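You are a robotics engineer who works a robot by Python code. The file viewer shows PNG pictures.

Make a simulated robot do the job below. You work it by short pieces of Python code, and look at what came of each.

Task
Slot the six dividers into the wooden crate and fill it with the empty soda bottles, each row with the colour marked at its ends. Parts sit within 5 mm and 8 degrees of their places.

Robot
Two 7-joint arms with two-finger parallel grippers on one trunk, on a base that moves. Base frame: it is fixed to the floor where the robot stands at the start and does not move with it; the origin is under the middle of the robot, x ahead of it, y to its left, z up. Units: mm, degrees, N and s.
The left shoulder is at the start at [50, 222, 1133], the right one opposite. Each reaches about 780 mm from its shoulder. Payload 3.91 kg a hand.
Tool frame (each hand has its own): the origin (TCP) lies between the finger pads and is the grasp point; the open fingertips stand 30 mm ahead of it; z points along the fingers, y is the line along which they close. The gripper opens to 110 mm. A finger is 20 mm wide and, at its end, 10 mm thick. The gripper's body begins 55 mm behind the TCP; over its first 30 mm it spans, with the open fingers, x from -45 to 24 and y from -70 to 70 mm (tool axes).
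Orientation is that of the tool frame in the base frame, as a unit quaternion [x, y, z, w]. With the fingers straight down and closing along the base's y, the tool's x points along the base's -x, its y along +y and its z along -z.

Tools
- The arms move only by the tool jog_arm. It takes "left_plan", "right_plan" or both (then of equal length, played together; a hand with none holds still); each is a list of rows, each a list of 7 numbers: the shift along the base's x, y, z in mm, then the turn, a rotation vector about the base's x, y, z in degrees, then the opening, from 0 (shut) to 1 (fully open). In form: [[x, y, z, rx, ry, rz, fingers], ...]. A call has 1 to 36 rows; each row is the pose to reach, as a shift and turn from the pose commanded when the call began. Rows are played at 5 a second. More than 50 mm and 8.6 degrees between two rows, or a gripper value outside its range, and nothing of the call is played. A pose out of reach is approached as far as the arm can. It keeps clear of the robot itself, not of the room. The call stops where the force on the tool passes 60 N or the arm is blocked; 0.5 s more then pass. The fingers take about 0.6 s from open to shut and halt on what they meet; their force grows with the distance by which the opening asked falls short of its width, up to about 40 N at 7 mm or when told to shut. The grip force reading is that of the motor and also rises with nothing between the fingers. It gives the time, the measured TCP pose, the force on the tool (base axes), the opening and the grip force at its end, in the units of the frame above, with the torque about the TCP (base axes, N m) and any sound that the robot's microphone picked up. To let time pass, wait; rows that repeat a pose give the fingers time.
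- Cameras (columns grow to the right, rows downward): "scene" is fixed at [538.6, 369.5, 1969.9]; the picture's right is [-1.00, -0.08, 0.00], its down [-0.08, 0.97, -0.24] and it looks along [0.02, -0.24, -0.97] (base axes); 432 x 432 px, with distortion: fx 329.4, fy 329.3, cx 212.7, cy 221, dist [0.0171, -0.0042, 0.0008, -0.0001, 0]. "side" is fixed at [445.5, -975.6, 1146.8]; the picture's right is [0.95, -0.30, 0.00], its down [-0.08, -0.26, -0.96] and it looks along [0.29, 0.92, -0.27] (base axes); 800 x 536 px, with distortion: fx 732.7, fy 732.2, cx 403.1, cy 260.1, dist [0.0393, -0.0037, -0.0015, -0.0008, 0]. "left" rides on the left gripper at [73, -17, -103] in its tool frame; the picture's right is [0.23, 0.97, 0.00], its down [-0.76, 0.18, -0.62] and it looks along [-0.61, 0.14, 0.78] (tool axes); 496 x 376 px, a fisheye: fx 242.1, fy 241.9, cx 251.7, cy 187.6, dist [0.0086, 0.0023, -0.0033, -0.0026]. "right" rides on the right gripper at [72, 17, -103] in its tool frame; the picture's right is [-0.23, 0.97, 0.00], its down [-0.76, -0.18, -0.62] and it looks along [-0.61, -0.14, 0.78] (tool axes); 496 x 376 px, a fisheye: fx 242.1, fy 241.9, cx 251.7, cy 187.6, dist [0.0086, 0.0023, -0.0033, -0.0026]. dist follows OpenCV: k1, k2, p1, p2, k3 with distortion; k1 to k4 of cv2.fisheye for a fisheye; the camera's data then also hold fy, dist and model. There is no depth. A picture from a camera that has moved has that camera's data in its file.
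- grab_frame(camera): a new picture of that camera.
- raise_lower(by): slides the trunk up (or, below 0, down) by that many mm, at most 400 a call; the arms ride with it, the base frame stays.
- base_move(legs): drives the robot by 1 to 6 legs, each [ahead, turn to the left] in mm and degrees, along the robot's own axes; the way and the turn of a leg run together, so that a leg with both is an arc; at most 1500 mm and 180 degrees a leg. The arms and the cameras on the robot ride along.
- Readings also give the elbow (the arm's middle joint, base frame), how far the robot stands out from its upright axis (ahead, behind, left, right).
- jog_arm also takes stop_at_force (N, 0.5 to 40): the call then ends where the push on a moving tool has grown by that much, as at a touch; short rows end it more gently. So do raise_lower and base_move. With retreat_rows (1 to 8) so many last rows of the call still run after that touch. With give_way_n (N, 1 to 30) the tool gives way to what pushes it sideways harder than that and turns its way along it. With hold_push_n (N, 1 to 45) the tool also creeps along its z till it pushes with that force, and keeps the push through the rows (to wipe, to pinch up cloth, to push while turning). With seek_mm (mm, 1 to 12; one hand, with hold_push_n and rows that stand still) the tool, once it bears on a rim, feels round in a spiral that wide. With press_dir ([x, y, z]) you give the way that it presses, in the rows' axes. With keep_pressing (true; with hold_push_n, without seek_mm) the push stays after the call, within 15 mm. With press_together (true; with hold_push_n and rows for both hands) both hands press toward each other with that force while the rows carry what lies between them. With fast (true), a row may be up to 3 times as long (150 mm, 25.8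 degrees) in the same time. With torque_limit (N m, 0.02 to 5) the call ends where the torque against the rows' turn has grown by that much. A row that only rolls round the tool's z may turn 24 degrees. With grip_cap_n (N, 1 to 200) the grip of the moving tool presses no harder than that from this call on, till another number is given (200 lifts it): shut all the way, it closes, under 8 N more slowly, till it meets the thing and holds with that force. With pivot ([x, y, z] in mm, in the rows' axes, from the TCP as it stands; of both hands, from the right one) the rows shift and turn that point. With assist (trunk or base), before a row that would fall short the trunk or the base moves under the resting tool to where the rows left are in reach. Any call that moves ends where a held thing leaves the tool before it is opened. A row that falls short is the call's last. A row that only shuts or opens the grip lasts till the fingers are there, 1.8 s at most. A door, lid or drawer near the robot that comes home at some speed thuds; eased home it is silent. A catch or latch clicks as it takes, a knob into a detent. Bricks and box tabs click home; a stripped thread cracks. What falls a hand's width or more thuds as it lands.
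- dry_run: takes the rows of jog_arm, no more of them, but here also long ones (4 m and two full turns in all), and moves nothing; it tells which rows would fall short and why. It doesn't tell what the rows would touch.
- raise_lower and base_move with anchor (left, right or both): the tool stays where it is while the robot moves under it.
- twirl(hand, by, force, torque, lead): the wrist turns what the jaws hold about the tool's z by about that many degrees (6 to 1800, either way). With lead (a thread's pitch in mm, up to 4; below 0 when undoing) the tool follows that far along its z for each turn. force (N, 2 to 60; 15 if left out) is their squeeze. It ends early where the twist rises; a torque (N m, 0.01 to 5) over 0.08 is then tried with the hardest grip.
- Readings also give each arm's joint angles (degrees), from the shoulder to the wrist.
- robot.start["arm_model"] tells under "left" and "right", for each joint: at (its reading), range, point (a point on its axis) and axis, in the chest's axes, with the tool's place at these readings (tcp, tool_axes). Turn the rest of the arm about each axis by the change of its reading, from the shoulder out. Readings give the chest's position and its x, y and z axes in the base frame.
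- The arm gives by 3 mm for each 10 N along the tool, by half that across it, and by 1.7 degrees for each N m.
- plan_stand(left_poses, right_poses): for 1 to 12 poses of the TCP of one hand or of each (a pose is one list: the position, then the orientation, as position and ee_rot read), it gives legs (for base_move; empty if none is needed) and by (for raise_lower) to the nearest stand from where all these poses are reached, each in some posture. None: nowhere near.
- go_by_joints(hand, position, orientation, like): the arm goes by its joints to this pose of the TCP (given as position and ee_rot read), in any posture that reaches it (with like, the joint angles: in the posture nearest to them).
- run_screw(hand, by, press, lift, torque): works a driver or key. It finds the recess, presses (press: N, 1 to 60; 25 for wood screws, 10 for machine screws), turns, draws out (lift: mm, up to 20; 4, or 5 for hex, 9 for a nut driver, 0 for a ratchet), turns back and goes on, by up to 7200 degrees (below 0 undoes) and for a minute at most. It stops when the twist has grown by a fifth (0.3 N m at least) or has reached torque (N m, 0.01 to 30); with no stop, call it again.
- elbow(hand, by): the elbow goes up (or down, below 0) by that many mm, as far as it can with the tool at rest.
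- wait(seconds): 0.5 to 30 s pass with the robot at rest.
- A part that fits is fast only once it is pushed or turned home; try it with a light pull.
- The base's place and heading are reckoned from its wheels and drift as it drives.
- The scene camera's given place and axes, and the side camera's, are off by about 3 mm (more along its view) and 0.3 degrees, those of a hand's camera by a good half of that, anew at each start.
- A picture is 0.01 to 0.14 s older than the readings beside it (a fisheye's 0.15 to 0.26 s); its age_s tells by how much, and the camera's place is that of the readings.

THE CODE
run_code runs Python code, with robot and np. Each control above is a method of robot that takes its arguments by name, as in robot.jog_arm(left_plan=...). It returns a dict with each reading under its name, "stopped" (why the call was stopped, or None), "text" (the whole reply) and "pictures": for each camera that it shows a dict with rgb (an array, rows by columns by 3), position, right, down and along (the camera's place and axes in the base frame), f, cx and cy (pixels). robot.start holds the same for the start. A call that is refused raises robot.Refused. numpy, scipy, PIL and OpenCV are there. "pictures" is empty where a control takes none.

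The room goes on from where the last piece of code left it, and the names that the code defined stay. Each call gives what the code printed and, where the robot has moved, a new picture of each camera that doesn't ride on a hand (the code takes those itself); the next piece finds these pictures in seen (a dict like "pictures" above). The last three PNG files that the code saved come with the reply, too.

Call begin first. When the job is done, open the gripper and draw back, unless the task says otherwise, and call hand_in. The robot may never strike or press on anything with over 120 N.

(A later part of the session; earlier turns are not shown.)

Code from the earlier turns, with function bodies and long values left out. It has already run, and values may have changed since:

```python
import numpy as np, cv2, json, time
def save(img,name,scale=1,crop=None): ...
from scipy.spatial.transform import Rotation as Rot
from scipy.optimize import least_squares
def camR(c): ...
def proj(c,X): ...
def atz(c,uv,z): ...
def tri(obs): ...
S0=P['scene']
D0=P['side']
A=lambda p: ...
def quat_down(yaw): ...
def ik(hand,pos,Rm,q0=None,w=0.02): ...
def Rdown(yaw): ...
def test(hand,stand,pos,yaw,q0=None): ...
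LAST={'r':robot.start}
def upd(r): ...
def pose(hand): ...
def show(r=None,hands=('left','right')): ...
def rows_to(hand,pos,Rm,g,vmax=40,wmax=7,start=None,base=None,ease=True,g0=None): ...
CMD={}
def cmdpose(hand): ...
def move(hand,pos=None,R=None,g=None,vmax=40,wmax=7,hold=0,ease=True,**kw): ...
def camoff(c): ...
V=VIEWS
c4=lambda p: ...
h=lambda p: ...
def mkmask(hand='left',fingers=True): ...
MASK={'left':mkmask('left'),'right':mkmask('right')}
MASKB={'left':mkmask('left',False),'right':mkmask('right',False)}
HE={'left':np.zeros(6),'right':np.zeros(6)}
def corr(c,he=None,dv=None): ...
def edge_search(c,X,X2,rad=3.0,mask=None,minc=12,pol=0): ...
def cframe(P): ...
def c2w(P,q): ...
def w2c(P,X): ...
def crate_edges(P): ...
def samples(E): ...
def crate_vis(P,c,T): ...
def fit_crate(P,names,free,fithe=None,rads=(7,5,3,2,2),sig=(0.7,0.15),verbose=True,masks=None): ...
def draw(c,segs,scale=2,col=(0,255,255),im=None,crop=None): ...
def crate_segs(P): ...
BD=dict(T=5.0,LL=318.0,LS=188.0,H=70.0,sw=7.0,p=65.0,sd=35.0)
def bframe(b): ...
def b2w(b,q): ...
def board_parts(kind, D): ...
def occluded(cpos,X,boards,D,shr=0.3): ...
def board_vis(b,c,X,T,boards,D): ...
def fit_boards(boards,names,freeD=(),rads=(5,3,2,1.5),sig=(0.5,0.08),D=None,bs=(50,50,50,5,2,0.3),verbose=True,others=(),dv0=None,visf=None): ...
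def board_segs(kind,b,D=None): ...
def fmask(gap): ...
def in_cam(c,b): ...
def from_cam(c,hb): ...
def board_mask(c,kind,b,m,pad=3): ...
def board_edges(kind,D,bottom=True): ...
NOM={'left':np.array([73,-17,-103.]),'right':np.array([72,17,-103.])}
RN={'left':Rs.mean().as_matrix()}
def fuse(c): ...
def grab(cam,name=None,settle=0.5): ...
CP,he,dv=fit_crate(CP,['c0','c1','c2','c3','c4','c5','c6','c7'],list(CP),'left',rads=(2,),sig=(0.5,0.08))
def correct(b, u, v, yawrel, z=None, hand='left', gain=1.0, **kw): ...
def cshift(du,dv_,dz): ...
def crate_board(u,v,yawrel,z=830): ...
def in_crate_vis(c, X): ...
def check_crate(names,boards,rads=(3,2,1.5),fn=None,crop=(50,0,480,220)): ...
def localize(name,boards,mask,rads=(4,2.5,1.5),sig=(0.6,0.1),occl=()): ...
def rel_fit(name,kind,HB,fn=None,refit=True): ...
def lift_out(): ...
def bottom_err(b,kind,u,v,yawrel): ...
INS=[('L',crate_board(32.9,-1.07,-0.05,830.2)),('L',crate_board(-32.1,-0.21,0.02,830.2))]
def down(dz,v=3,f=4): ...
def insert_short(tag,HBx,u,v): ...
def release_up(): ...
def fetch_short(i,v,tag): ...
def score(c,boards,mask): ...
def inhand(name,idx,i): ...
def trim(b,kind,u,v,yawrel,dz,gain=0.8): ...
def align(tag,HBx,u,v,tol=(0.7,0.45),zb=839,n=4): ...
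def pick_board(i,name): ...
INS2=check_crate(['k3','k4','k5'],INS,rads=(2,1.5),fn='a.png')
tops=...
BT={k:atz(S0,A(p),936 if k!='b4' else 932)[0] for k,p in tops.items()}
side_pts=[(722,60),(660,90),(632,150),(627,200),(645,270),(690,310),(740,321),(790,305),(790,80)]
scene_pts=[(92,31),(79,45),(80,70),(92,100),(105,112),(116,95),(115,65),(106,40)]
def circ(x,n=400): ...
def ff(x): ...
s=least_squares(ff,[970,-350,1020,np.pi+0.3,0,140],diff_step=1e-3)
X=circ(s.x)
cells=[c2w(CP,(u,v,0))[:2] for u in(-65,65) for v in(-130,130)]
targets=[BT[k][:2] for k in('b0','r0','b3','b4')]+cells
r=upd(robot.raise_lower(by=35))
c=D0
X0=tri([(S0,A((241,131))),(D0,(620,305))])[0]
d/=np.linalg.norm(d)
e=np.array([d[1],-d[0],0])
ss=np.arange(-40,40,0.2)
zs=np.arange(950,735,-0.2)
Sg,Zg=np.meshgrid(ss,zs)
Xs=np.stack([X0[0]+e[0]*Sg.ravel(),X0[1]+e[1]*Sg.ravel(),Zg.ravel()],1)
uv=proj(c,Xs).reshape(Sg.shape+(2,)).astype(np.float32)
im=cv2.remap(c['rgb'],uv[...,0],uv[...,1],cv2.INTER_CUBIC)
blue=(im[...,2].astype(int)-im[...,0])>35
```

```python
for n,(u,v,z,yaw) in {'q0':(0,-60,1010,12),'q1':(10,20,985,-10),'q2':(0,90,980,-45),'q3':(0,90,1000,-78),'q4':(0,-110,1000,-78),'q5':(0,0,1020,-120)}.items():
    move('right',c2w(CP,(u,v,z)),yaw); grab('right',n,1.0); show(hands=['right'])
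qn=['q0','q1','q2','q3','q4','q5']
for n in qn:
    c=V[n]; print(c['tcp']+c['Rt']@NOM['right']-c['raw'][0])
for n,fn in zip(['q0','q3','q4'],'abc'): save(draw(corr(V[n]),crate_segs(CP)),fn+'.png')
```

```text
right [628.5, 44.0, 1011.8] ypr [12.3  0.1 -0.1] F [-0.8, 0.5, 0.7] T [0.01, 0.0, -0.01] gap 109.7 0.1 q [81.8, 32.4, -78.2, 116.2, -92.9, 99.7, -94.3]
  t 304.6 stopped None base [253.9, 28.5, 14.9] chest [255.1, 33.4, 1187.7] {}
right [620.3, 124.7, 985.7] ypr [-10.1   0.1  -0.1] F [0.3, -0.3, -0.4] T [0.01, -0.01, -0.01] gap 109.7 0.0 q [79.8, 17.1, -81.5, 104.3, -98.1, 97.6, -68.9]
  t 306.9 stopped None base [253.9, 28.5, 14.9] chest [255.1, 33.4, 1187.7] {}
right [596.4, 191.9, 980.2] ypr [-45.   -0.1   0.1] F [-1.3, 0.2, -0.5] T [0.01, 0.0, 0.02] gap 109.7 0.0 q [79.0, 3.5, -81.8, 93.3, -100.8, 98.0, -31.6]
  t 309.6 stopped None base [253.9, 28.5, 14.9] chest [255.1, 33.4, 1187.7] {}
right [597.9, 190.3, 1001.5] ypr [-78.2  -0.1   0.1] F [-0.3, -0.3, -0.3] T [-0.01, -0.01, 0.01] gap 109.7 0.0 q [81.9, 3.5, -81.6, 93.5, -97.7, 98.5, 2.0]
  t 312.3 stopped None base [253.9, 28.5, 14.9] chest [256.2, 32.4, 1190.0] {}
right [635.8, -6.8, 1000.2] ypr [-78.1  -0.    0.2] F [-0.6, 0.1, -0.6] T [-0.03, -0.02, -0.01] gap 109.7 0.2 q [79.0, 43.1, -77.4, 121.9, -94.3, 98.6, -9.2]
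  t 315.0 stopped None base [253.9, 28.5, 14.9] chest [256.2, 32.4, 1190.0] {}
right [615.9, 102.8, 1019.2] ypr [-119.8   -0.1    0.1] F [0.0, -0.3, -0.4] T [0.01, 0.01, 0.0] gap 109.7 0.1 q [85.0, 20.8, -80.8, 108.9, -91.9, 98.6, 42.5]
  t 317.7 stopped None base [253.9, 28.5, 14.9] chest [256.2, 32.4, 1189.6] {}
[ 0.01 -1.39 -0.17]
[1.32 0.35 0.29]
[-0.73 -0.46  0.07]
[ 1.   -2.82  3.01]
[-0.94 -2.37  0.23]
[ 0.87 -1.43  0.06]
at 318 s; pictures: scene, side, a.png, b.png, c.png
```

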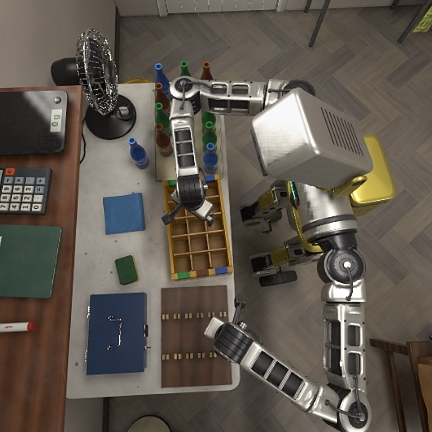

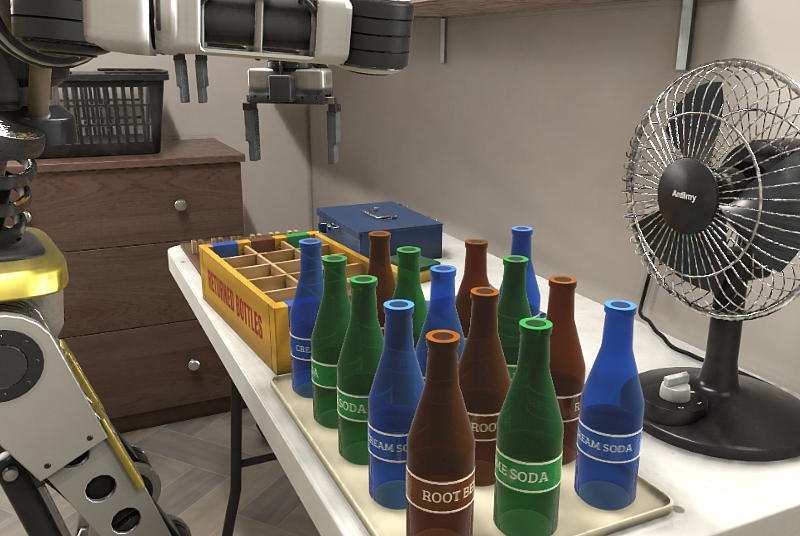

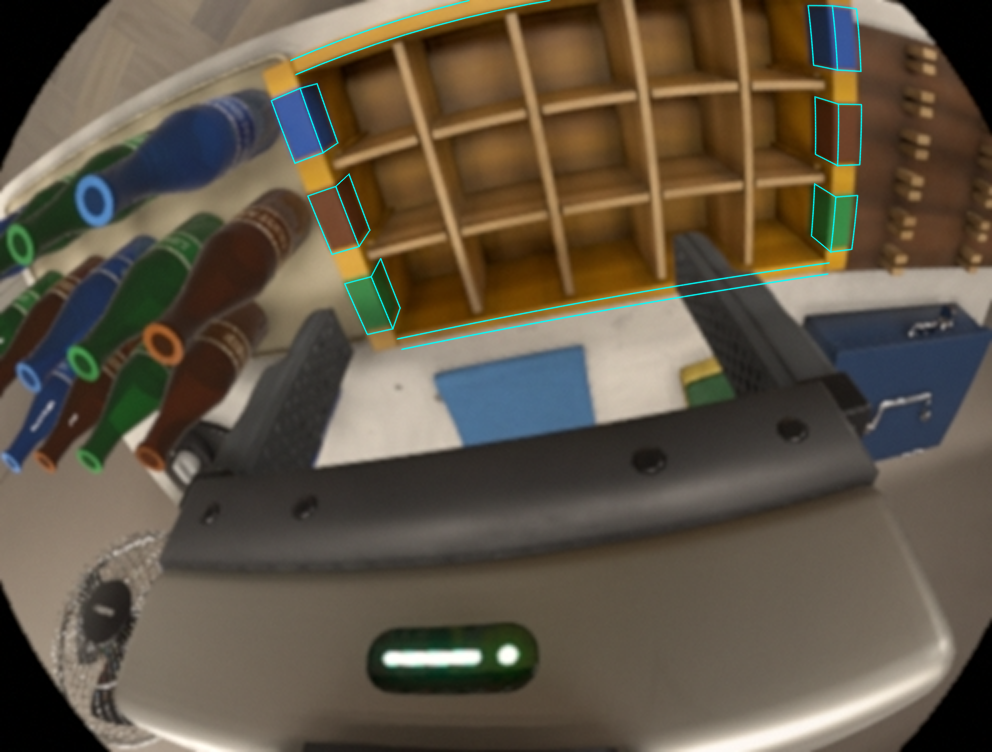

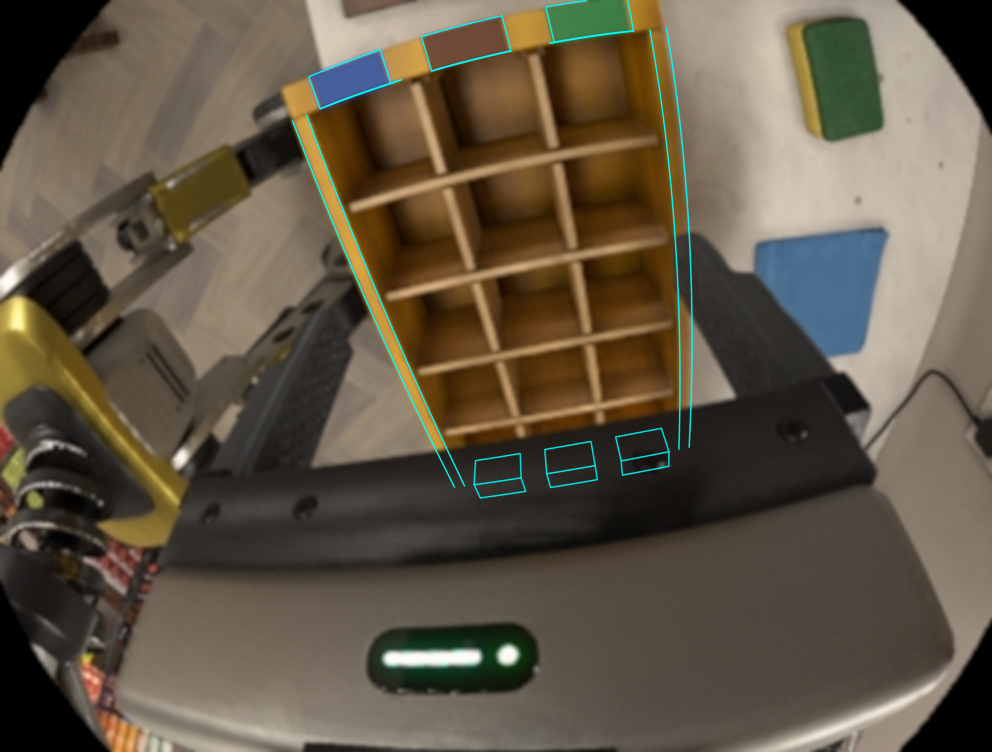

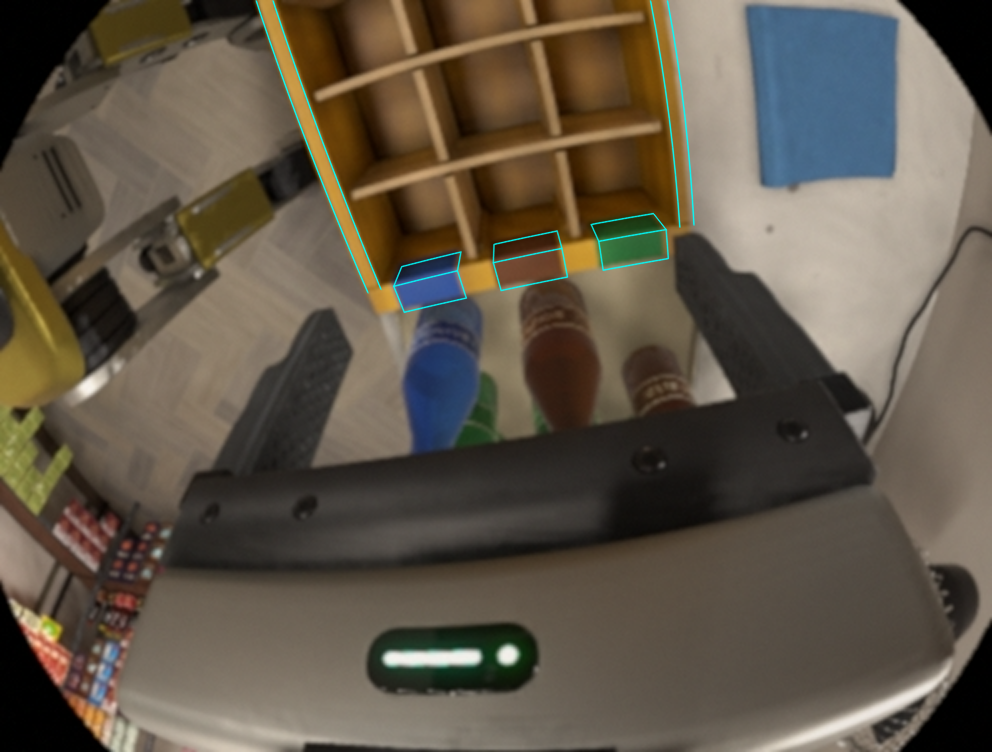

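```python
RN['right']=Rot.from_matrix([V[n]['raw'][1]@V[n]['Rt'] for n in qn]).mean().as_matrix()
WOFF=np.array([0.25,-1.35,0.3])
def fuse(c):
    if 'hand' not in c: return c
    hnd=c['hand']
    if 'raw' not in c: c['raw']=(np.array(c['position']),camR(c))
    c['position']=(c['raw'][0]+WOFF+c['tcp']+c['Rt']@NOM[hnd])/2
    R=Rot.from_matrix([c['raw'][1],RN[hnd]@c['Rt'].T]).mean().as_matrix(); c['right'],c['down'],c['along']=R
    return c
for n in qn: fuse(V[n])
CPL=dict(CP); INSrel=[(k,w2c(CP,b[:3]),b[3]-CP['a']) for k,b in INS2]
CP,he,dv=fit_crate(CP,qn,['x','y','a','z'],'right',rads=(4,2.5,1.5),sig=(0.5,0.08)); HE['right']=he
INS=[(k,crate_board(p[0],p[1],a,CP['z']-5.1)) for k,p,a in INSrel]
for n,(x,y,z,yaw) in {'t0':(700,-230,1030,-78),'t1':(710,-400,1030,-78),'t2':(790,-200,1010,-50),'t3':(730,-480,1010,-78)}.items():
    move('right',(x,y,z),yaw); grab('right',n,1.0); show(hands=['right'])
def ring(X,r=13.5,n=24):
    t=np.linspace(0,2*np.pi,n+1); return X+r*np.c_[np.cos(t),np.sin(t),0*t]
def draw_rings(c,Xs,scale=2,im=None,r=13.5,col=(255,255,0)):
    if im is None: im=cv2.resize(c['rgb'],None,fx=scale,fy=scale,interpolation=cv2.INTER_CUBIC)
    for X in Xs:
        p=((proj(c,ring(X,r))+0.5)*scale-0.5)*16; cv2.polylines(im,[p.round().astype(np.int32)],False,col,1,cv2.LINE_AA,4)
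    return im
for n,fn in zip(['t0','t1','t2'],'abc'): save(draw_rings(corr(V[n]),[v-[0,0,3] for v in BT.values()]),fn+'.png')
```

```text
q0 180 med px 0.17 [-0.2   0.2  -0.1  -0.01 -0.02 -0.04]
q1 135 med px 0.13 [ 0.   -0.11 -0.28  0.02 -0.01 -0.05]
q2 60 med px 0.09 [ 0.08 -0.14 -0.35  0.   -0.03  0.03]
q3 62 med px 0.14 [ 0.03  0.03 -0.06  0.02 -0.02 -0.01]
q4 104 med px 0.17 [ 0.04 -0.28  0.42 -0.03 -0.01  0.03]
q5 141 med px 0.13 [0.05 0.3  0.37 0.05 0.01 0.04]
{'x': 616.01, 'y': 102.23, 'a': 12.05, 'z': 832.7, 'Li': 159.8, 'tw': 19.89, 'p': 64.9, 'w': 21.13, 'd': 28.64, 'Wo': 104.19, 'Wi': 94.9} [ 0.11  0.07  0.05  0.05 -0.16 -0.06]
right [701.0, -232.2, 1032.4] ypr [-78.1   0.    0. ] F [0.1, -0.6, 0.0] T [-0.03, -0.01, -0.01] gap 109.7 0.0 q [79.1, 81.3, -71.5, 115.2, -88.2, 97.6, -53.2]
  t 321.2 stopped None base [253.9, 28.5, 14.9] chest [256.2, 32.4, 1189.6] {}
right [712.4, -399.1, 1029.8] ypr [-78.    0.1   0.1] F [-0.4, 0.7, -0.8] T [0.01, 0.0, 0.02] gap 109.7 0.1 q [74.6, 95.7, -70.4, 96.1, -88.1, 94.0, -86.1]
  t 323.8 stopped None base [253.9, 28.5, 14.9] chest [256.2, 32.4, 1189.6] {}
right [788.6, -201.5, 1011.5] ypr [-50.1   0.3   0.1] F [0.2, -0.3, -0.3] T [0.01, 0.02, -0.03] gap 109.7 0.0 q [79.4, 65.0, -74.5, 94.2, -93.9, 96.0, -86.5]
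  t 326.5 stopped None base [253.9, 28.5, 14.9] chest [253.8, 32.7, 1192.5] {}
right [731.4, -481.6, 1010.6] ypr [-78.1   0.    0.4] F [0.5, -0.3, 0.1] T [0.01, 0.0, 0.01] gap 109.7 0.0 q [72.5, 93.3, -71.5, 76.9, -89.2, 90.9, -103.2]
  t 329.8 stopped None base [253.9, 28.5, 14.9] chest [253.5, 32.0, 1189.0] {}
at 330 s; pictures: scene, side, a.png, b.png, c.png
```

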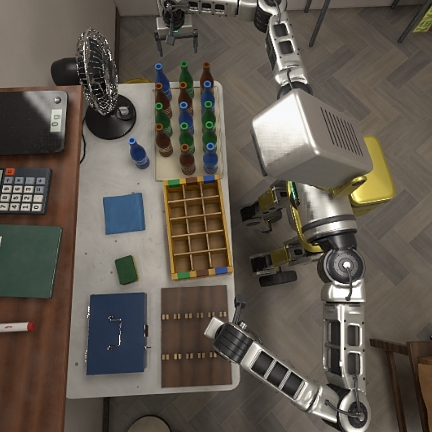

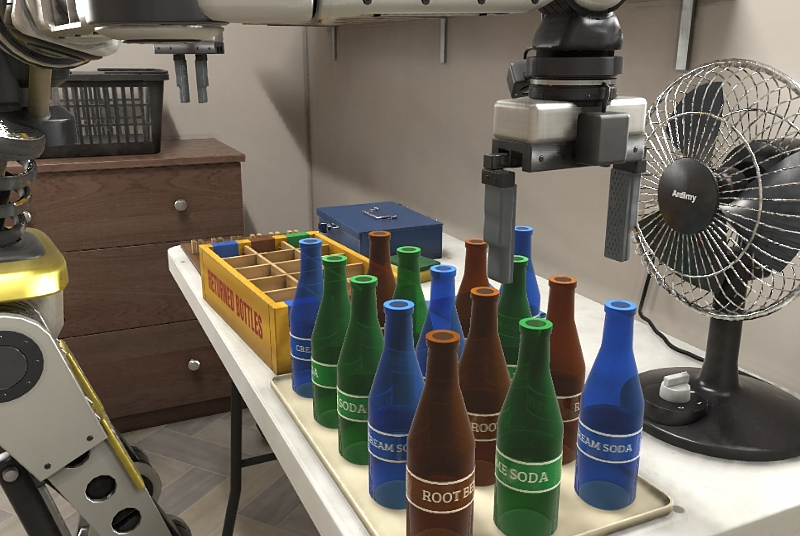

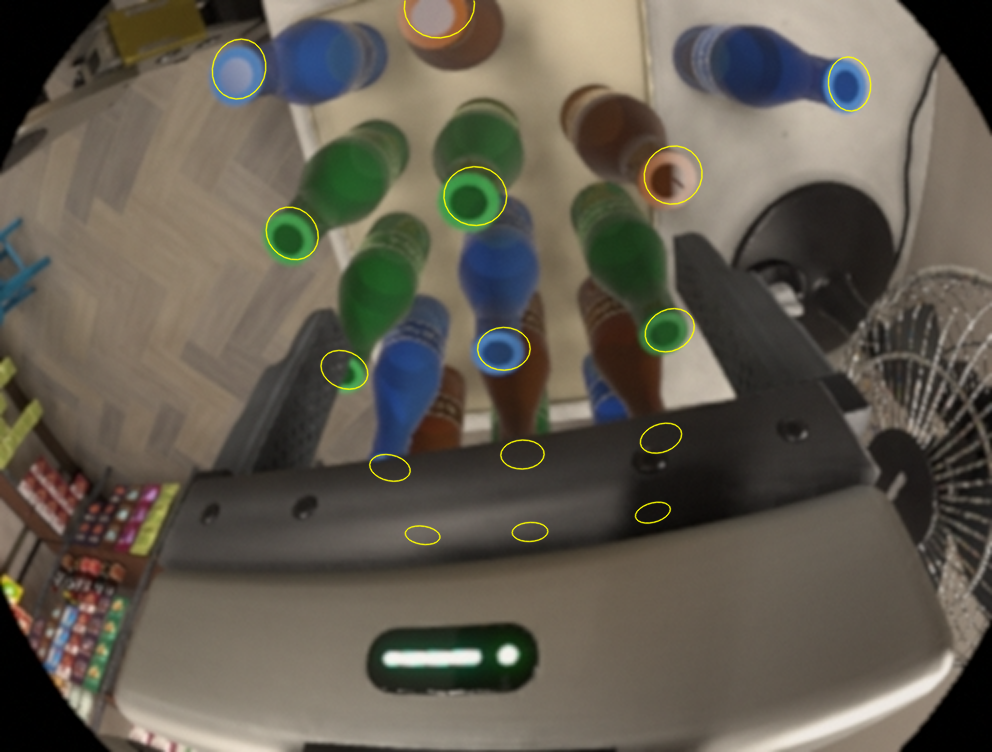

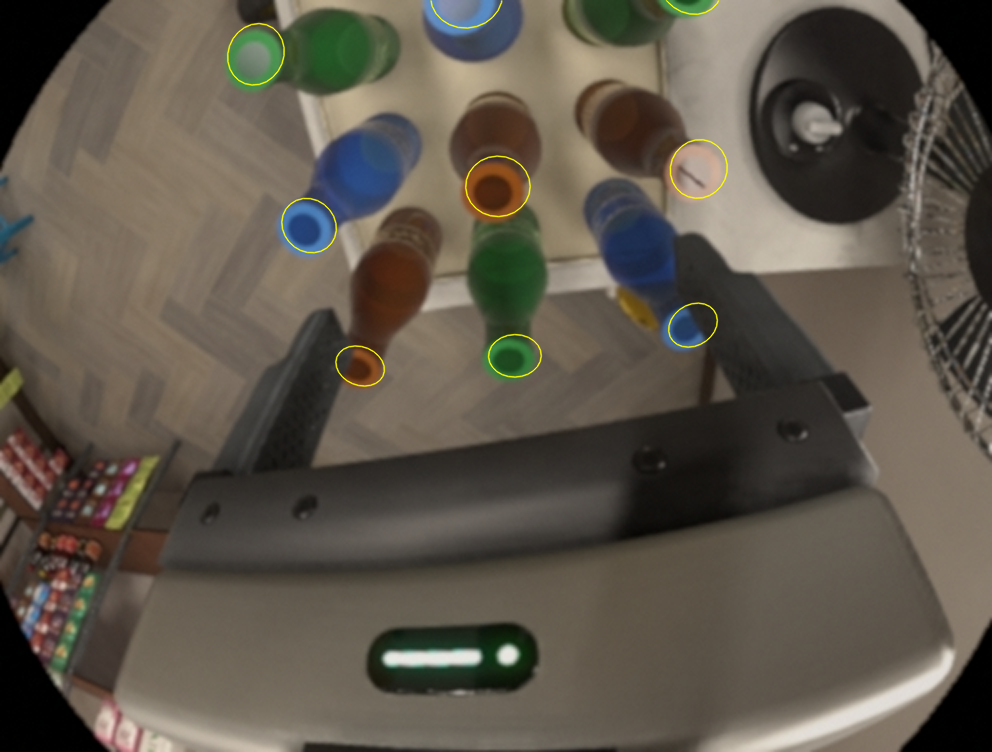

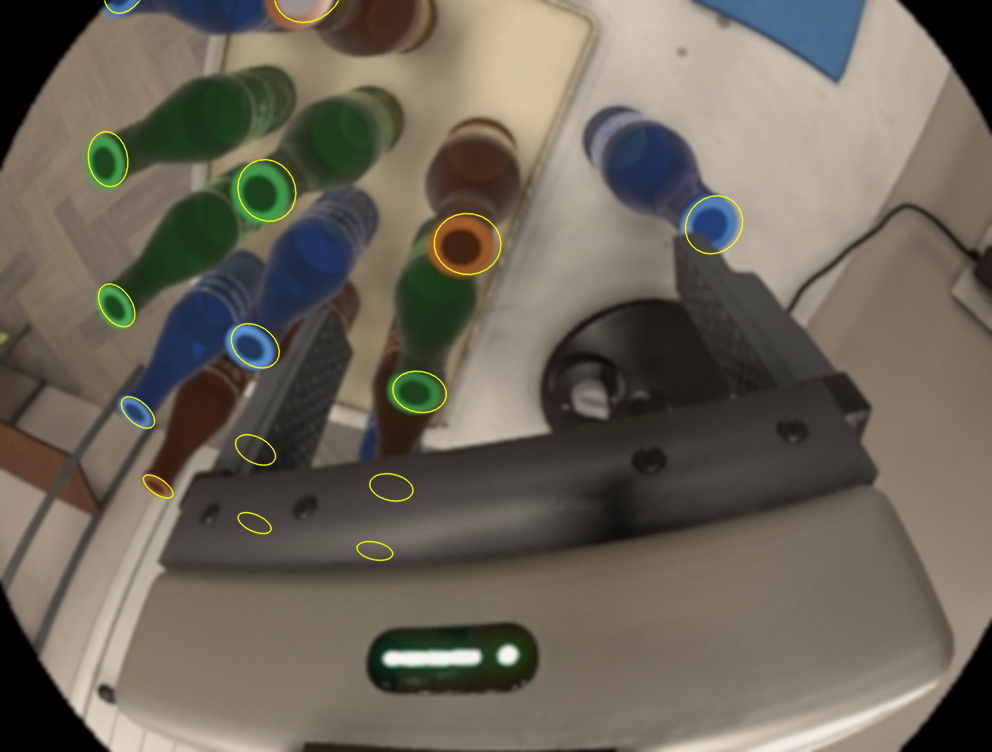

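```python
TH=np.linspace(0,2*np.pi,20,endpoint=False); CS=np.c_[np.cos(TH),np.sin(TH),0*TH]; TS=np.c_[-np.sin(TH),np.cos(TH),0*TH]
def ring_obs(c,X,r,rad,mask):
    return edge_search(c,X+r*CS,X+r*CS+0.3*TS,rad,mask,minc=10)
def fit_rings(Bt,names,rads=(4,2.5,1.5,1.5),ri=8.0,ro=13.5,freez=True,sig=(0.5,0.08)):
    keys=list(Bt); X={k:np.array(Bt[k],float) for k in keys}; X0={k:X[k].copy() for k in keys}; dv={n:np.zeros(6) for n in names}; dz=0
    for rad in rads:
        obs=[]
        for n in names:
            c=corr(V[n],None,dv[n]); m=V[n].get('mask',MASK['right'])
            for k in keys:
                if np.linalg.norm(X[k]-c['position'])>270: continue
                for j,r in enumerate((ri,ro)):
                    uv,nn,ok=ring_obs(c,X[k],r,min(rad,3),m)
                    if j==1:
                        d=c['position']-X[k]; d/=np.linalg.norm(d); ok&=(CS@d)<0.2
                    if ok.sum()>=5: obs.append((n,k,j,uv[ok],nn[ok],ok))
        def unpack(x):
            Xs={k:np.r_[x[3+2*i:5+2*i],X0[k][2]+x[2]] for i,k in enumerate(keys)}; i=3+2*len(keys)
            return x[0],x[1],x[2],Xs,{n:x[i+6*j:i+6*j+6] for j,n in enumerate(names)}
        def f(x):
            a,b,z,Xs,d=unpack(x); cs={n:corr(V[n],None,d[n]) for n in names}; out=[]
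            for n,k,j,uv,nn,ok in obs:
                e=((proj(cs[n],Xs[k]+(a,b)[j]*CS[ok])-uv)*nn).sum(1)/0.5; out.append(np.sign(e)*np.sqrt(np.log1p(e**2)))
            return np.concatenate(out+[d[n]/np.repeat(sig,3) for n in names]+[(Xs[k]-X0[k])[:2]/5 for k in keys]+[[(a-8)/1,(b-13.5)/0.5,z/(3 if freez else 0.01)]])
        s=least_squares(f,np.r_[ri,ro,dz,np.concatenate([X[k][:2] for k in keys]),np.concatenate([dv[n] for n in names])],max_nfev=10); ri,ro,dz,X,dv=unpack(s.x)
    return X,ri,ro,dv,obs
t0=time.time()
B0={k:v+np.array([-1.8,-2.2,-3.5]) for k,v in BT.items()}
BR,ri,ro,dvr,obs=fit_rings(B0,['t0','t1','t2','t3','q0']); print(ri,ro,dvr,time.time()-t0)
for k in BR: print(k,BR[k],BR[k]-BT[k],sum(o[5].sum() for o in obs if o[1]==k))
for n,fn in zip(['t0','t3'],'ab'):
    c=corr(V[n],None,dvr[n]); save(draw_rings(c,BR.values(),im=draw_rings(c,BR.values(),r=ro),r=ri),fn+'.png')
```

```text
8.142678814500536 13.359686188140357 {'t0': array([ 0.06,  0.21,  0.16,  0.01, -0.05,  0.02]), 't1': array([ 0.01, -0.18,  0.02, -0.03, -0.01,  0.  ]), 't2': array([ 0.17, -0.15, -0.09,  0.  ,  0.03, -0.  ]), 't3': array([-0.16,  0.19, -0.08,  0.01,  0.03,  0.01]), 'q0': array([0., 0., 0., 0., 0., 0.])} 16.477028846740723
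b0 [ 590.23 -154.78  932.41] [-1.83 -2.57 -3.59] 33
g0 [ 600.69 -235.81  932.41] [-2.57 -2.75 -3.59] 65
g1 [ 611.59 -317.07  932.41] [-1.62 -2.67 -3.59] 33
b1 [ 621.84 -398.07  932.41] [-2.87 -2.21 -3.59] 65
r0 [ 632.31 -479.05  932.41] [-2.51 -2.36 -3.59] 46
r1 [ 677.13 -143.62  932.41] [-2.52 -4.11 -3.59] 37
g2 [ 687.7  -224.55  932.41] [-2.71 -2.78 -3.59] 66
b2 [ 698.25 -305.96  932.41] [-2.84 -3.06 -3.59] 73
r2 [ 708.92 -386.89  932.41] [-2.15 -3.38 -3.59] 52
g3 [ 714.37 -475.45  932.41] [-3.15 -3.27 -3.59] 67
r3 [ 774.9  -213.19  932.41] [-1.76 -2.7  -3.59] 62
g4 [ 785.43 -294.51  932.41] [-2.04 -2.26 -3.59] 57
r4 [ 795.96 -375.38  932.41] [-2.15 -2.7  -3.59] 22
b3 [ 806.76 -456.74  932.41] [-2.84 -2.78 -3.59] 38
b4 [ 863.29 -155.18  928.41] [-1.5  -1.53 -3.59] 50
at 330 s; pictures: a.png, b.png
```

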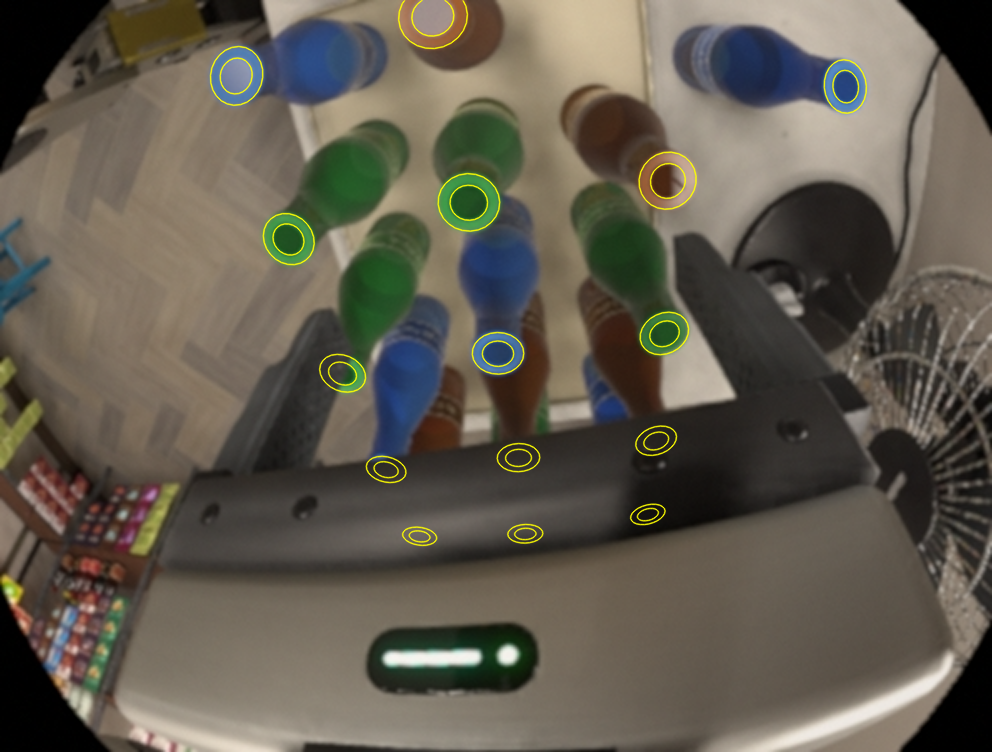

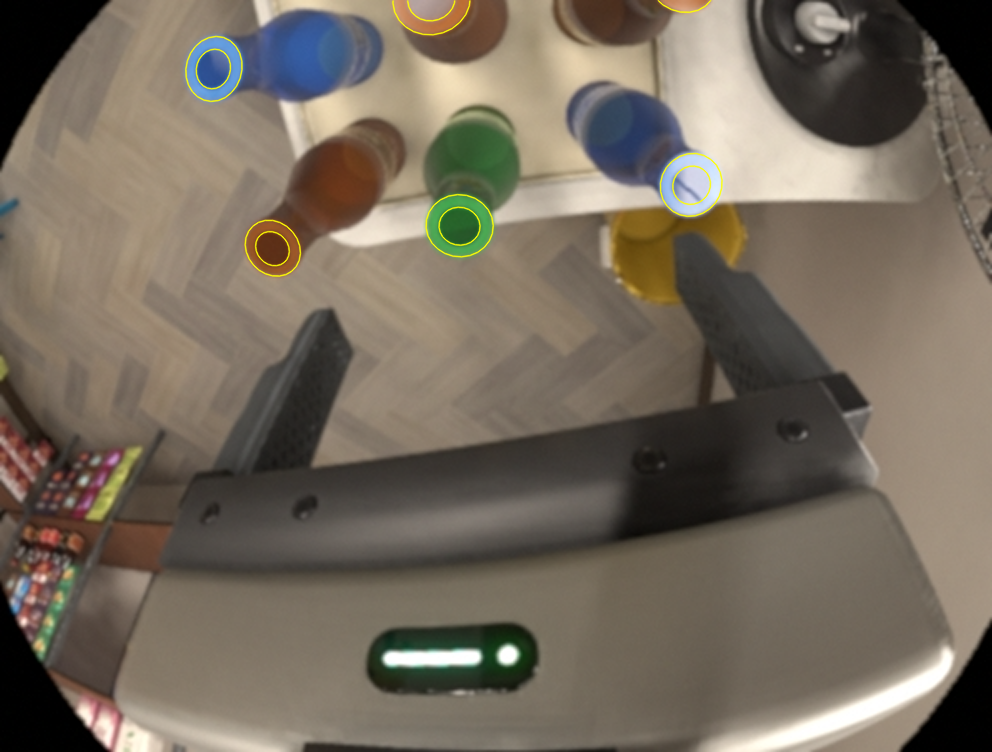

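```python
YAW=CP['a']-90
GO=46/110
def rmask(gap):
    m=MASKB['right'].copy(); k=(110-gap)/88
    f1=np.array([(200,480),(250,365),(305,300),(340,300),(365,360),(320,475)])/2+np.array([68*k,-16*k])
    f2=np.array([(660,228),(700,225),(770,265),(840,385),(720,410),(665,300)])/2+np.array([-82*k,12*k])
    for p in(f1,f2): cv2.fillPoly(m,[p.round().astype(np.int32)],0)
    return m
X=BR['b0']
move('right',(X[0],X[1],1000),YAW,g=GO,vmax=40)
move('right',(X[0],X[1],975),vmax=12)
c=grab('right','u0',0.8); c['mask']=rmask(46)
save(draw_rings(corr(c),[X]),'a.png')
move('right',(X[0],X[1],X[2]-10),vmax=8,stop_at_force=4); show(hands=['right'])
c=grab('right','u1',0.6); save(draw_rings(corr(c),[X]),'b.png')
```

```text
right [588.3, -155.4, 921.8] ypr [-78.   -0.1  -0.3] F [-0.6, 0.4, -0.9] T [0.0, -0.02, 0.0] gap 45.6 0.1 q [66.0, 78.5, -85.4, 139.2, -107.3, 81.5, -25.2]
  t 337.3 stopped None base [253.9, 28.5, 14.9] chest [254.3, 32.9, 1191.6] {}
at 338 s; pictures: scene, side, a.png, b.png
```

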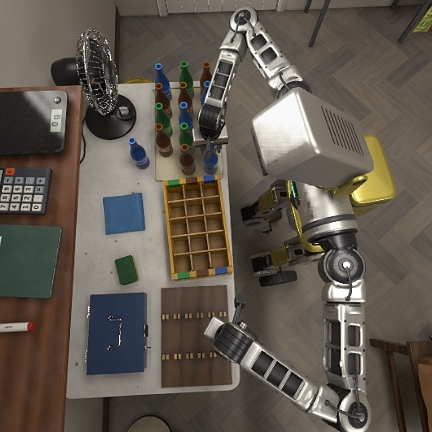

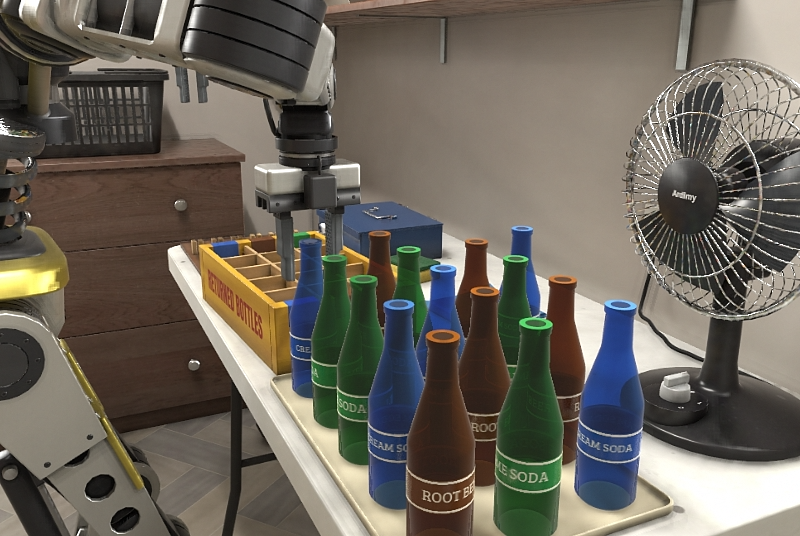

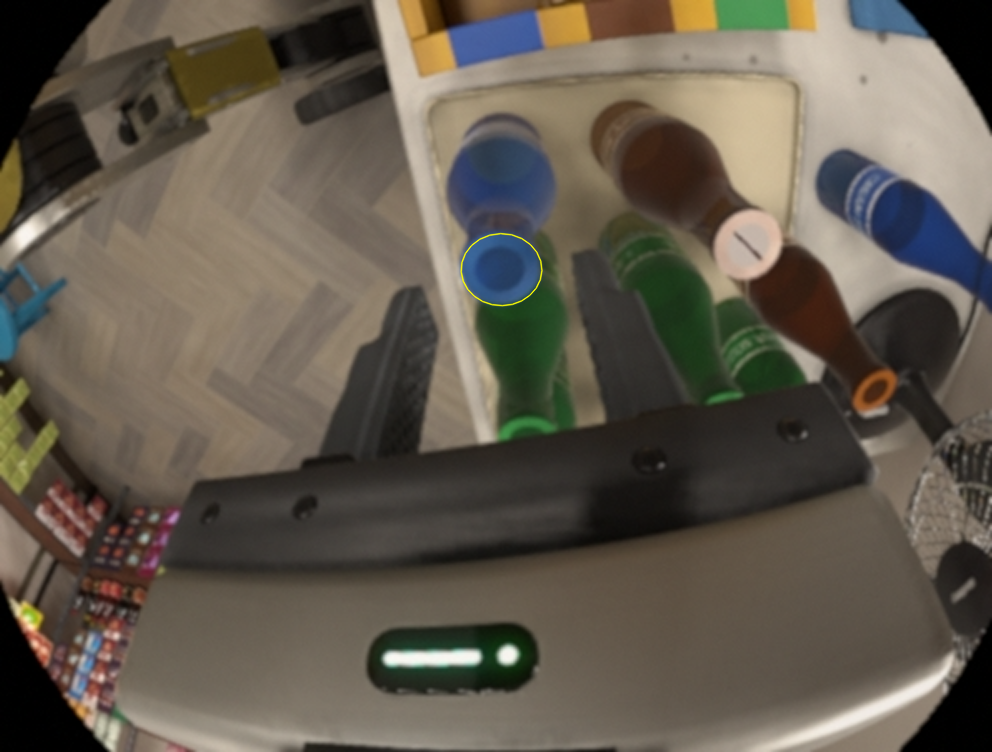

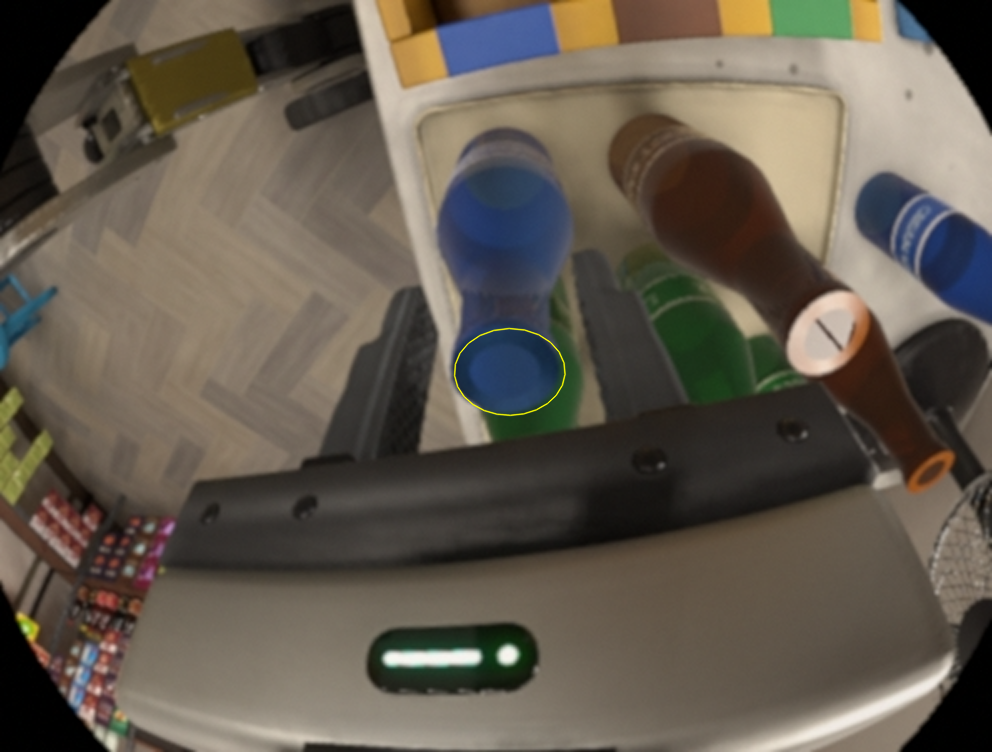

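```python
p,_=cmdpose('right')
move('right',p+cshift(0.8,0,0),g=34/110,hold=2)
move('right',g=0,hold=5,grip_cap_n=30); show(hands=['right'])
c=grab('right','u2',0.6); save(c['rgb'],'a.png',4,(170,30,350,240))
p,_=cmdpose('right')
move('right',p+[0,0,30],vmax=8); upd(robot.wait(seconds=1)); show(hands=['right'])
c=grab('right','u3',0.6); save(c['rgb'],'b.png',4,(170,30,350,240))
```

```text
right [589.6, -155.8, 920.9] ypr [-78.   0.   0.] F [0.9, -0.3, -0.3] T [0.0, 0.03, 0.02] gap 27.9 27.8 q [66.0, 78.5, -85.3, 139.1, -107.5, 81.4, -25.2]
  t 340.4 stopped None base [253.9, 28.5, 14.9] chest [254.3, 32.8, 1191.6] {}
right [590.0, -156.4, 951.5] ypr [-77.9   0.    0. ] F [0.1, -0.1, -2.4] T [0.0, 0.0, -0.05] gap 27.9 27.2 q [69.6, 79.7, -81.4, 140.8, -101.3, 85.5, -25.7]
  t 343.4 stopped None base [253.9, 28.5, 14.9] chest [254.4, 32.7, 1191.6] {}
at 344 s; pictures: scene, side, a.png, b.png
```

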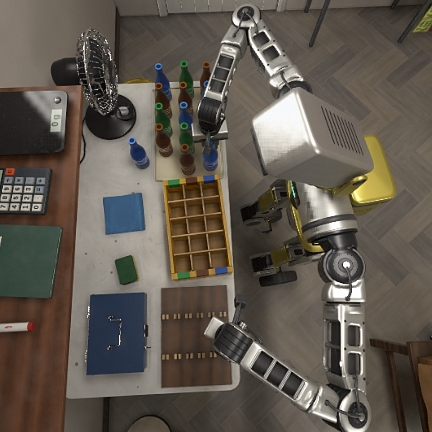

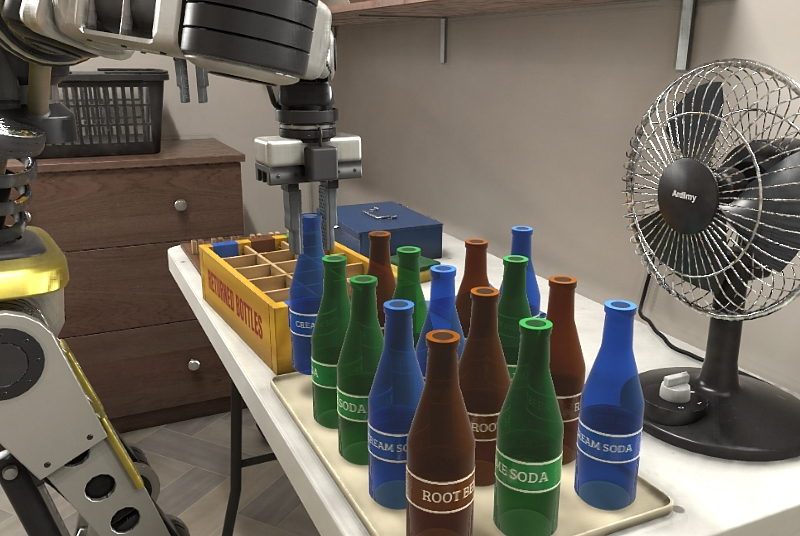

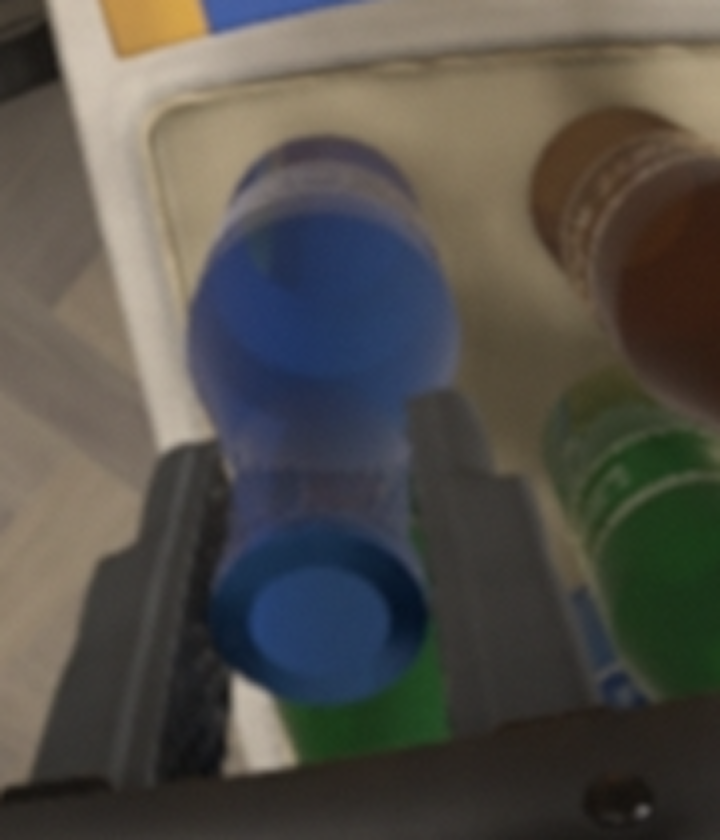

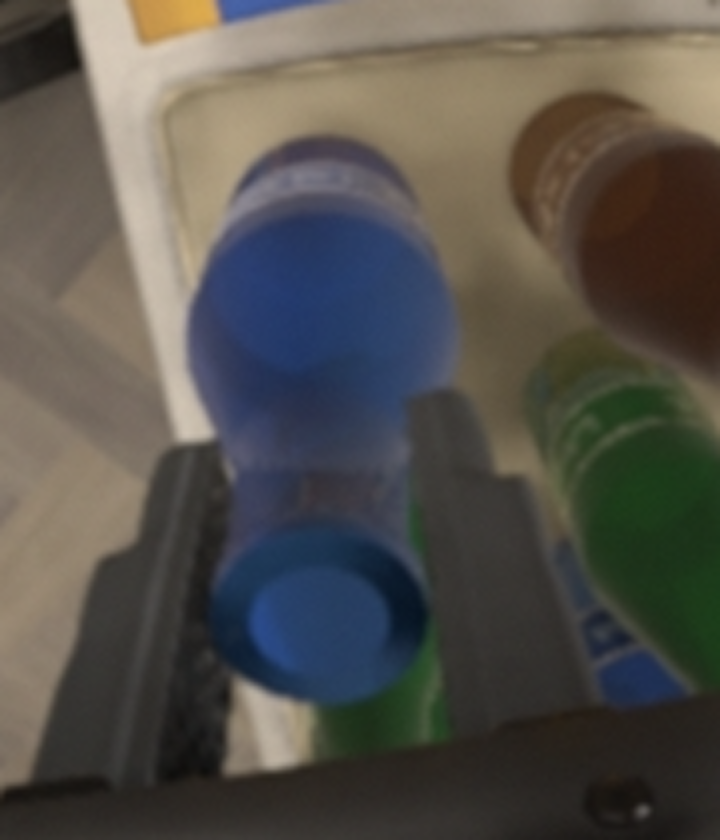

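```python
BM=dict(R=27.5,H=186.0,ro=13.4)
def bottle_pts(c,T,Bt,M=None):
    # outline samples: top ring, near arc of the base, the body's two side lines
    M=M or BM; ax=(T-Bt); ax=ax/np.linalg.norm(ax); d=c['position']-Bt; e1=d-ax*(d@ax); D=np.linalg.norm(e1); e1/=D; e2=np.cross(ax,e1)
    X=[];Dn=[];G=[]
    for t in np.linspace(0,2*np.pi,20,endpoint=False):
        X.append(T+M['ro']*(np.cos(t)*e1+np.sin(t)*e2)); Dn.append(-np.sin(t)*e1+np.cos(t)*e2); G.append(0)
    ts=np.arccos(min(0.99,M['R']/D))
    for t in np.linspace(-ts,ts,15):
        X.append(Bt+M['R']*(np.cos(t)*e1+np.sin(t)*e2)); Dn.append(-np.sin(t)*e1+np.cos(t)*e2); G.append(1)
    for s in(-1,1):
        for hh in np.linspace(10,80,6):
            X.append(Bt+ax*hh+M['R']*(np.cos(ts)*e1+s*np.sin(ts)*e2)); Dn.append(ax); G.append(2)
    return np.array(X),np.array(Dn),np.array(G)
def fit_bottle(c,T0,tilt0=(0,0),free=(),rads=(4,2.5,1.5),sT=(3,3,2),stilt=4.0,mask=None):
    # c: corrected camera; T0: top centre; tilt: base offset from under the top (x,y)
    x=np.r_[T0,tilt0,[BM[k] for k in free]]; x0=x.copy()
    def un_(x):
        M=dict(BM); M.update(zip(free,x[5:])); return x[:3],x[:3]+np.r_[x[3:5],-M['H']],M
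    for rad in rads:
        T,Bt,M=un_(x); X,Dn,G=bottle_pts(c,T,Bt,M); uv,nn,ok=edge_search(c,X,X+0.3*Dn,rad,mask,minc=10)
        def f(x):
            T,Bt,M=un_(x); e=((proj(c,bottle_pts(c,T,Bt,M)[0][ok])-uv[ok])*nn[ok]).sum(1)/0.4
            return np.r_[np.sign(e)*np.sqrt(np.log1p(e**2)),(x[:3]-x0[:3])/np.array(sT),(x[3:5]-x0[3:5])/stilt,(x[5:]-x0[5:])/3]
        s=least_squares(f,x,max_nfev=20); x=s.x
    T,Bt,M=un_(x); r=s.fun[:ok.sum()]
    return T,Bt,M,[int((np.abs(r[G[ok]==g])<0.9).sum()) for g in(0,1,2)]
def draw_bottle(c,T,Bt,scale=4,crop=(150,20,370,240),im=None):
    if im is None: im=cv2.resize(c['rgb'][crop[1]:crop[3],crop[0]:crop[2]],None,fx=scale,fy=scale,interpolation=cv2.INTER_CUBIC)
    for p in proj(c,bottle_pts(c,T,Bt)[0]):
        q=((p-crop[:2]+0.5)*scale-0.5); cv2.circle(im,(int(round(q[0])),int(round(q[1]))),2,(255,0,255),-1)
    return im
c=corr(V['u1']); T,Bt,M,n=fit_bottle(c,BR['b0'],free=('R','H'),stilt=0.15); print(T,Bt,M,n)
c=corr(V['u0']); T,Bt,M0,n=fit_bottle(c,BR['b0'],free=('R','H'),stilt=0.15); print(T,Bt,M0,n)
BM.update(R=(M['R']+M0['R'])/2,H=(M['H']+M0['H'])/2)
for nme in('u1','u2','u3'):
    c=corr(V[nme]); T,Bt,M,n=fit_bottle(c,V[nme]['tcp']+[0,0,10]); print(nme,T,Bt,Bt-T,n,'top in tool',V[nme]['Rt'].T@(T-V[nme]['tcp']))
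save(draw_bottle(c,T,Bt),'a.png')
```

```text
[ 589.15 -154.92  931.28] [ 589.13 -154.93  746.27] {'R': np.float64(27.948032864717483), 'H': np.float64(185.0150836565199), 'ro': 13.4} [15, 14, 4]
[ 589.82 -154.19  932.62] [ 589.85 -154.19  747.16] {'R': np.float64(27.47486334331191), 'H': np.float64(185.45830321580155), 'ro': 13.4} [16, 13, 4]
u1 [ 589.15 -154.77  931.45] [ 589.1  -154.64  746.22] [  -0.05    0.14 -185.24] [14, 13, 5] top in tool [ 0.52  0.95 -9.66]
u2 [ 589.1  -154.56  932.08] [ 589.91 -154.66  746.84] [   0.81   -0.09 -185.24] [13, 14, 6] top in tool [  1.31  -0.2  -11.18]
u3 [ 589.08 -154.9   962.2 ] [ 589.54 -154.89  776.96] [   0.46    0.01 -185.24] [12, 13, 6] top in tool [  1.56  -0.61 -10.7 ]
at 344 s; pictures: a.png
```

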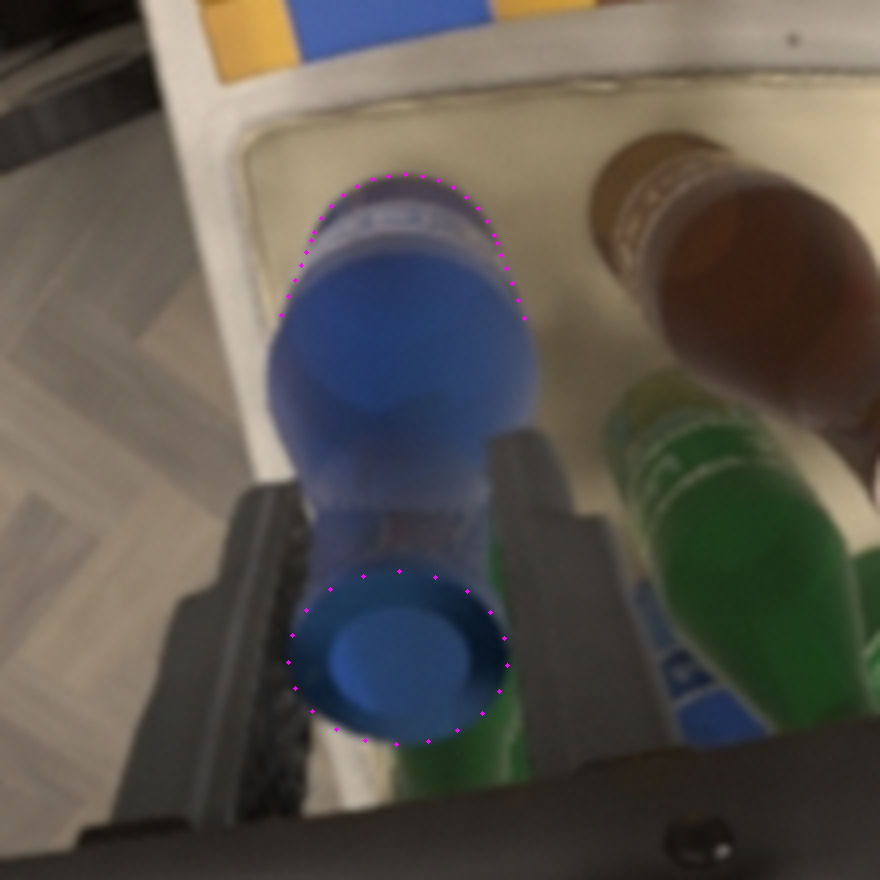

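```python
PROF=[(0,13.5),(7,13.5),(40,14),(60,20),(80,26),(95,28),(185,28)]
def bottles_mask(c,Ts,m,pad=2):
    mm=np.zeros_like(m)
    for T in Ts:
        rings=[proj(c,ring(T-[0,0,d],r,16)) for d,r in PROF]
        Xc=(T-[0,0,90]-c['position'])@camR(c).T
        if Xc[2]<-20: continue
        for a,b in zip(rings[:-1],rings[1:]):
            p=np.clip(np.r_[a,b],-2000,2000); cv2.fillConvexPoly(mm,cv2.convexHull(p.round().astype(np.int32)),1)
    m=m.copy(); m[cv2.dilate(mm,np.ones((2*pad+1,2*pad+1),np.uint8))>0]=0; return m
PLACED={}; TRAY=dict(BR)
ROWU={'b':-64.9+0.3,'r':0.4,'g':64.9+0.3}; COLV=[129.2,63.4,-1.5,-66.2,-130.4]
def cell(col,j): return np.array([ROWU[col],COLV[j]])
def see_bottle(name,fn='a.png'):
    c=grab('right',name,0.7); c0=corr(c); T0=c['tcp']+[0,0,8]
    m=bottles_mask(c0,[T0]+list(PLACED.values())+list(TRAY.values()),rmask(27),4)
    dv,n=localize(name,INS,m,rads=(3,2,1.5)); cc=corr(c,None,dv)
    T,Bt,M,k=fit_bottle(cc,T0)
    q=w2c(CP,Bt); print(name,n,'dv',dv,'base',q,'top-base',w2c(CP,T)[:2]-q[:2],k)
    if fn:
        cr=(100,0,420,240); im=draw(cc,crate_segs(CP)+sum([[(b2w(b,a),b2w(b,e)) for a,e,n_,t in board_edges(k_,BD) if t[0] in('top','tend')] for k_,b in INS],[]),3,crop=cr)
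        save(draw_bottle(cc,T,Bt,3,cr,im),fn)
    return q,T,Bt,k,n
ZC=1125
def carry(col,j):
    p,R=cmdpose('right'); tg=c2w(CP,np.r_[cell(col,j),ZC])
    move('right',(p[0],p[1],ZC),vmax=30); assert CMD['right'] is not None
    move('right',tg,YAW,vmax=35); assert CMD['right'] is not None
    move('right',(tg[0],tg[1],1040),vmax=20,stop_at_force=5) if False else move('right',(tg[0],tg[1],1045),vmax=18)
    move('right',(tg[0],tg[1],1020),vmax=5,stop_at_force=3)
p,R=cmdpose('right'); tg=c2w(CP,np.r_[cell('b',0),ZC])
print(robot.dry_run(right_plan=[[0,0,ZC-p[2],0,0,0,0],list(map(float,tg-p))+[0,0,0,0],list(map(float,tg-p-[0,0,205]))+[0,0,0,0]])['text'])
```

```text
every row is in reach
at 344 s; pictures: scene, side
```

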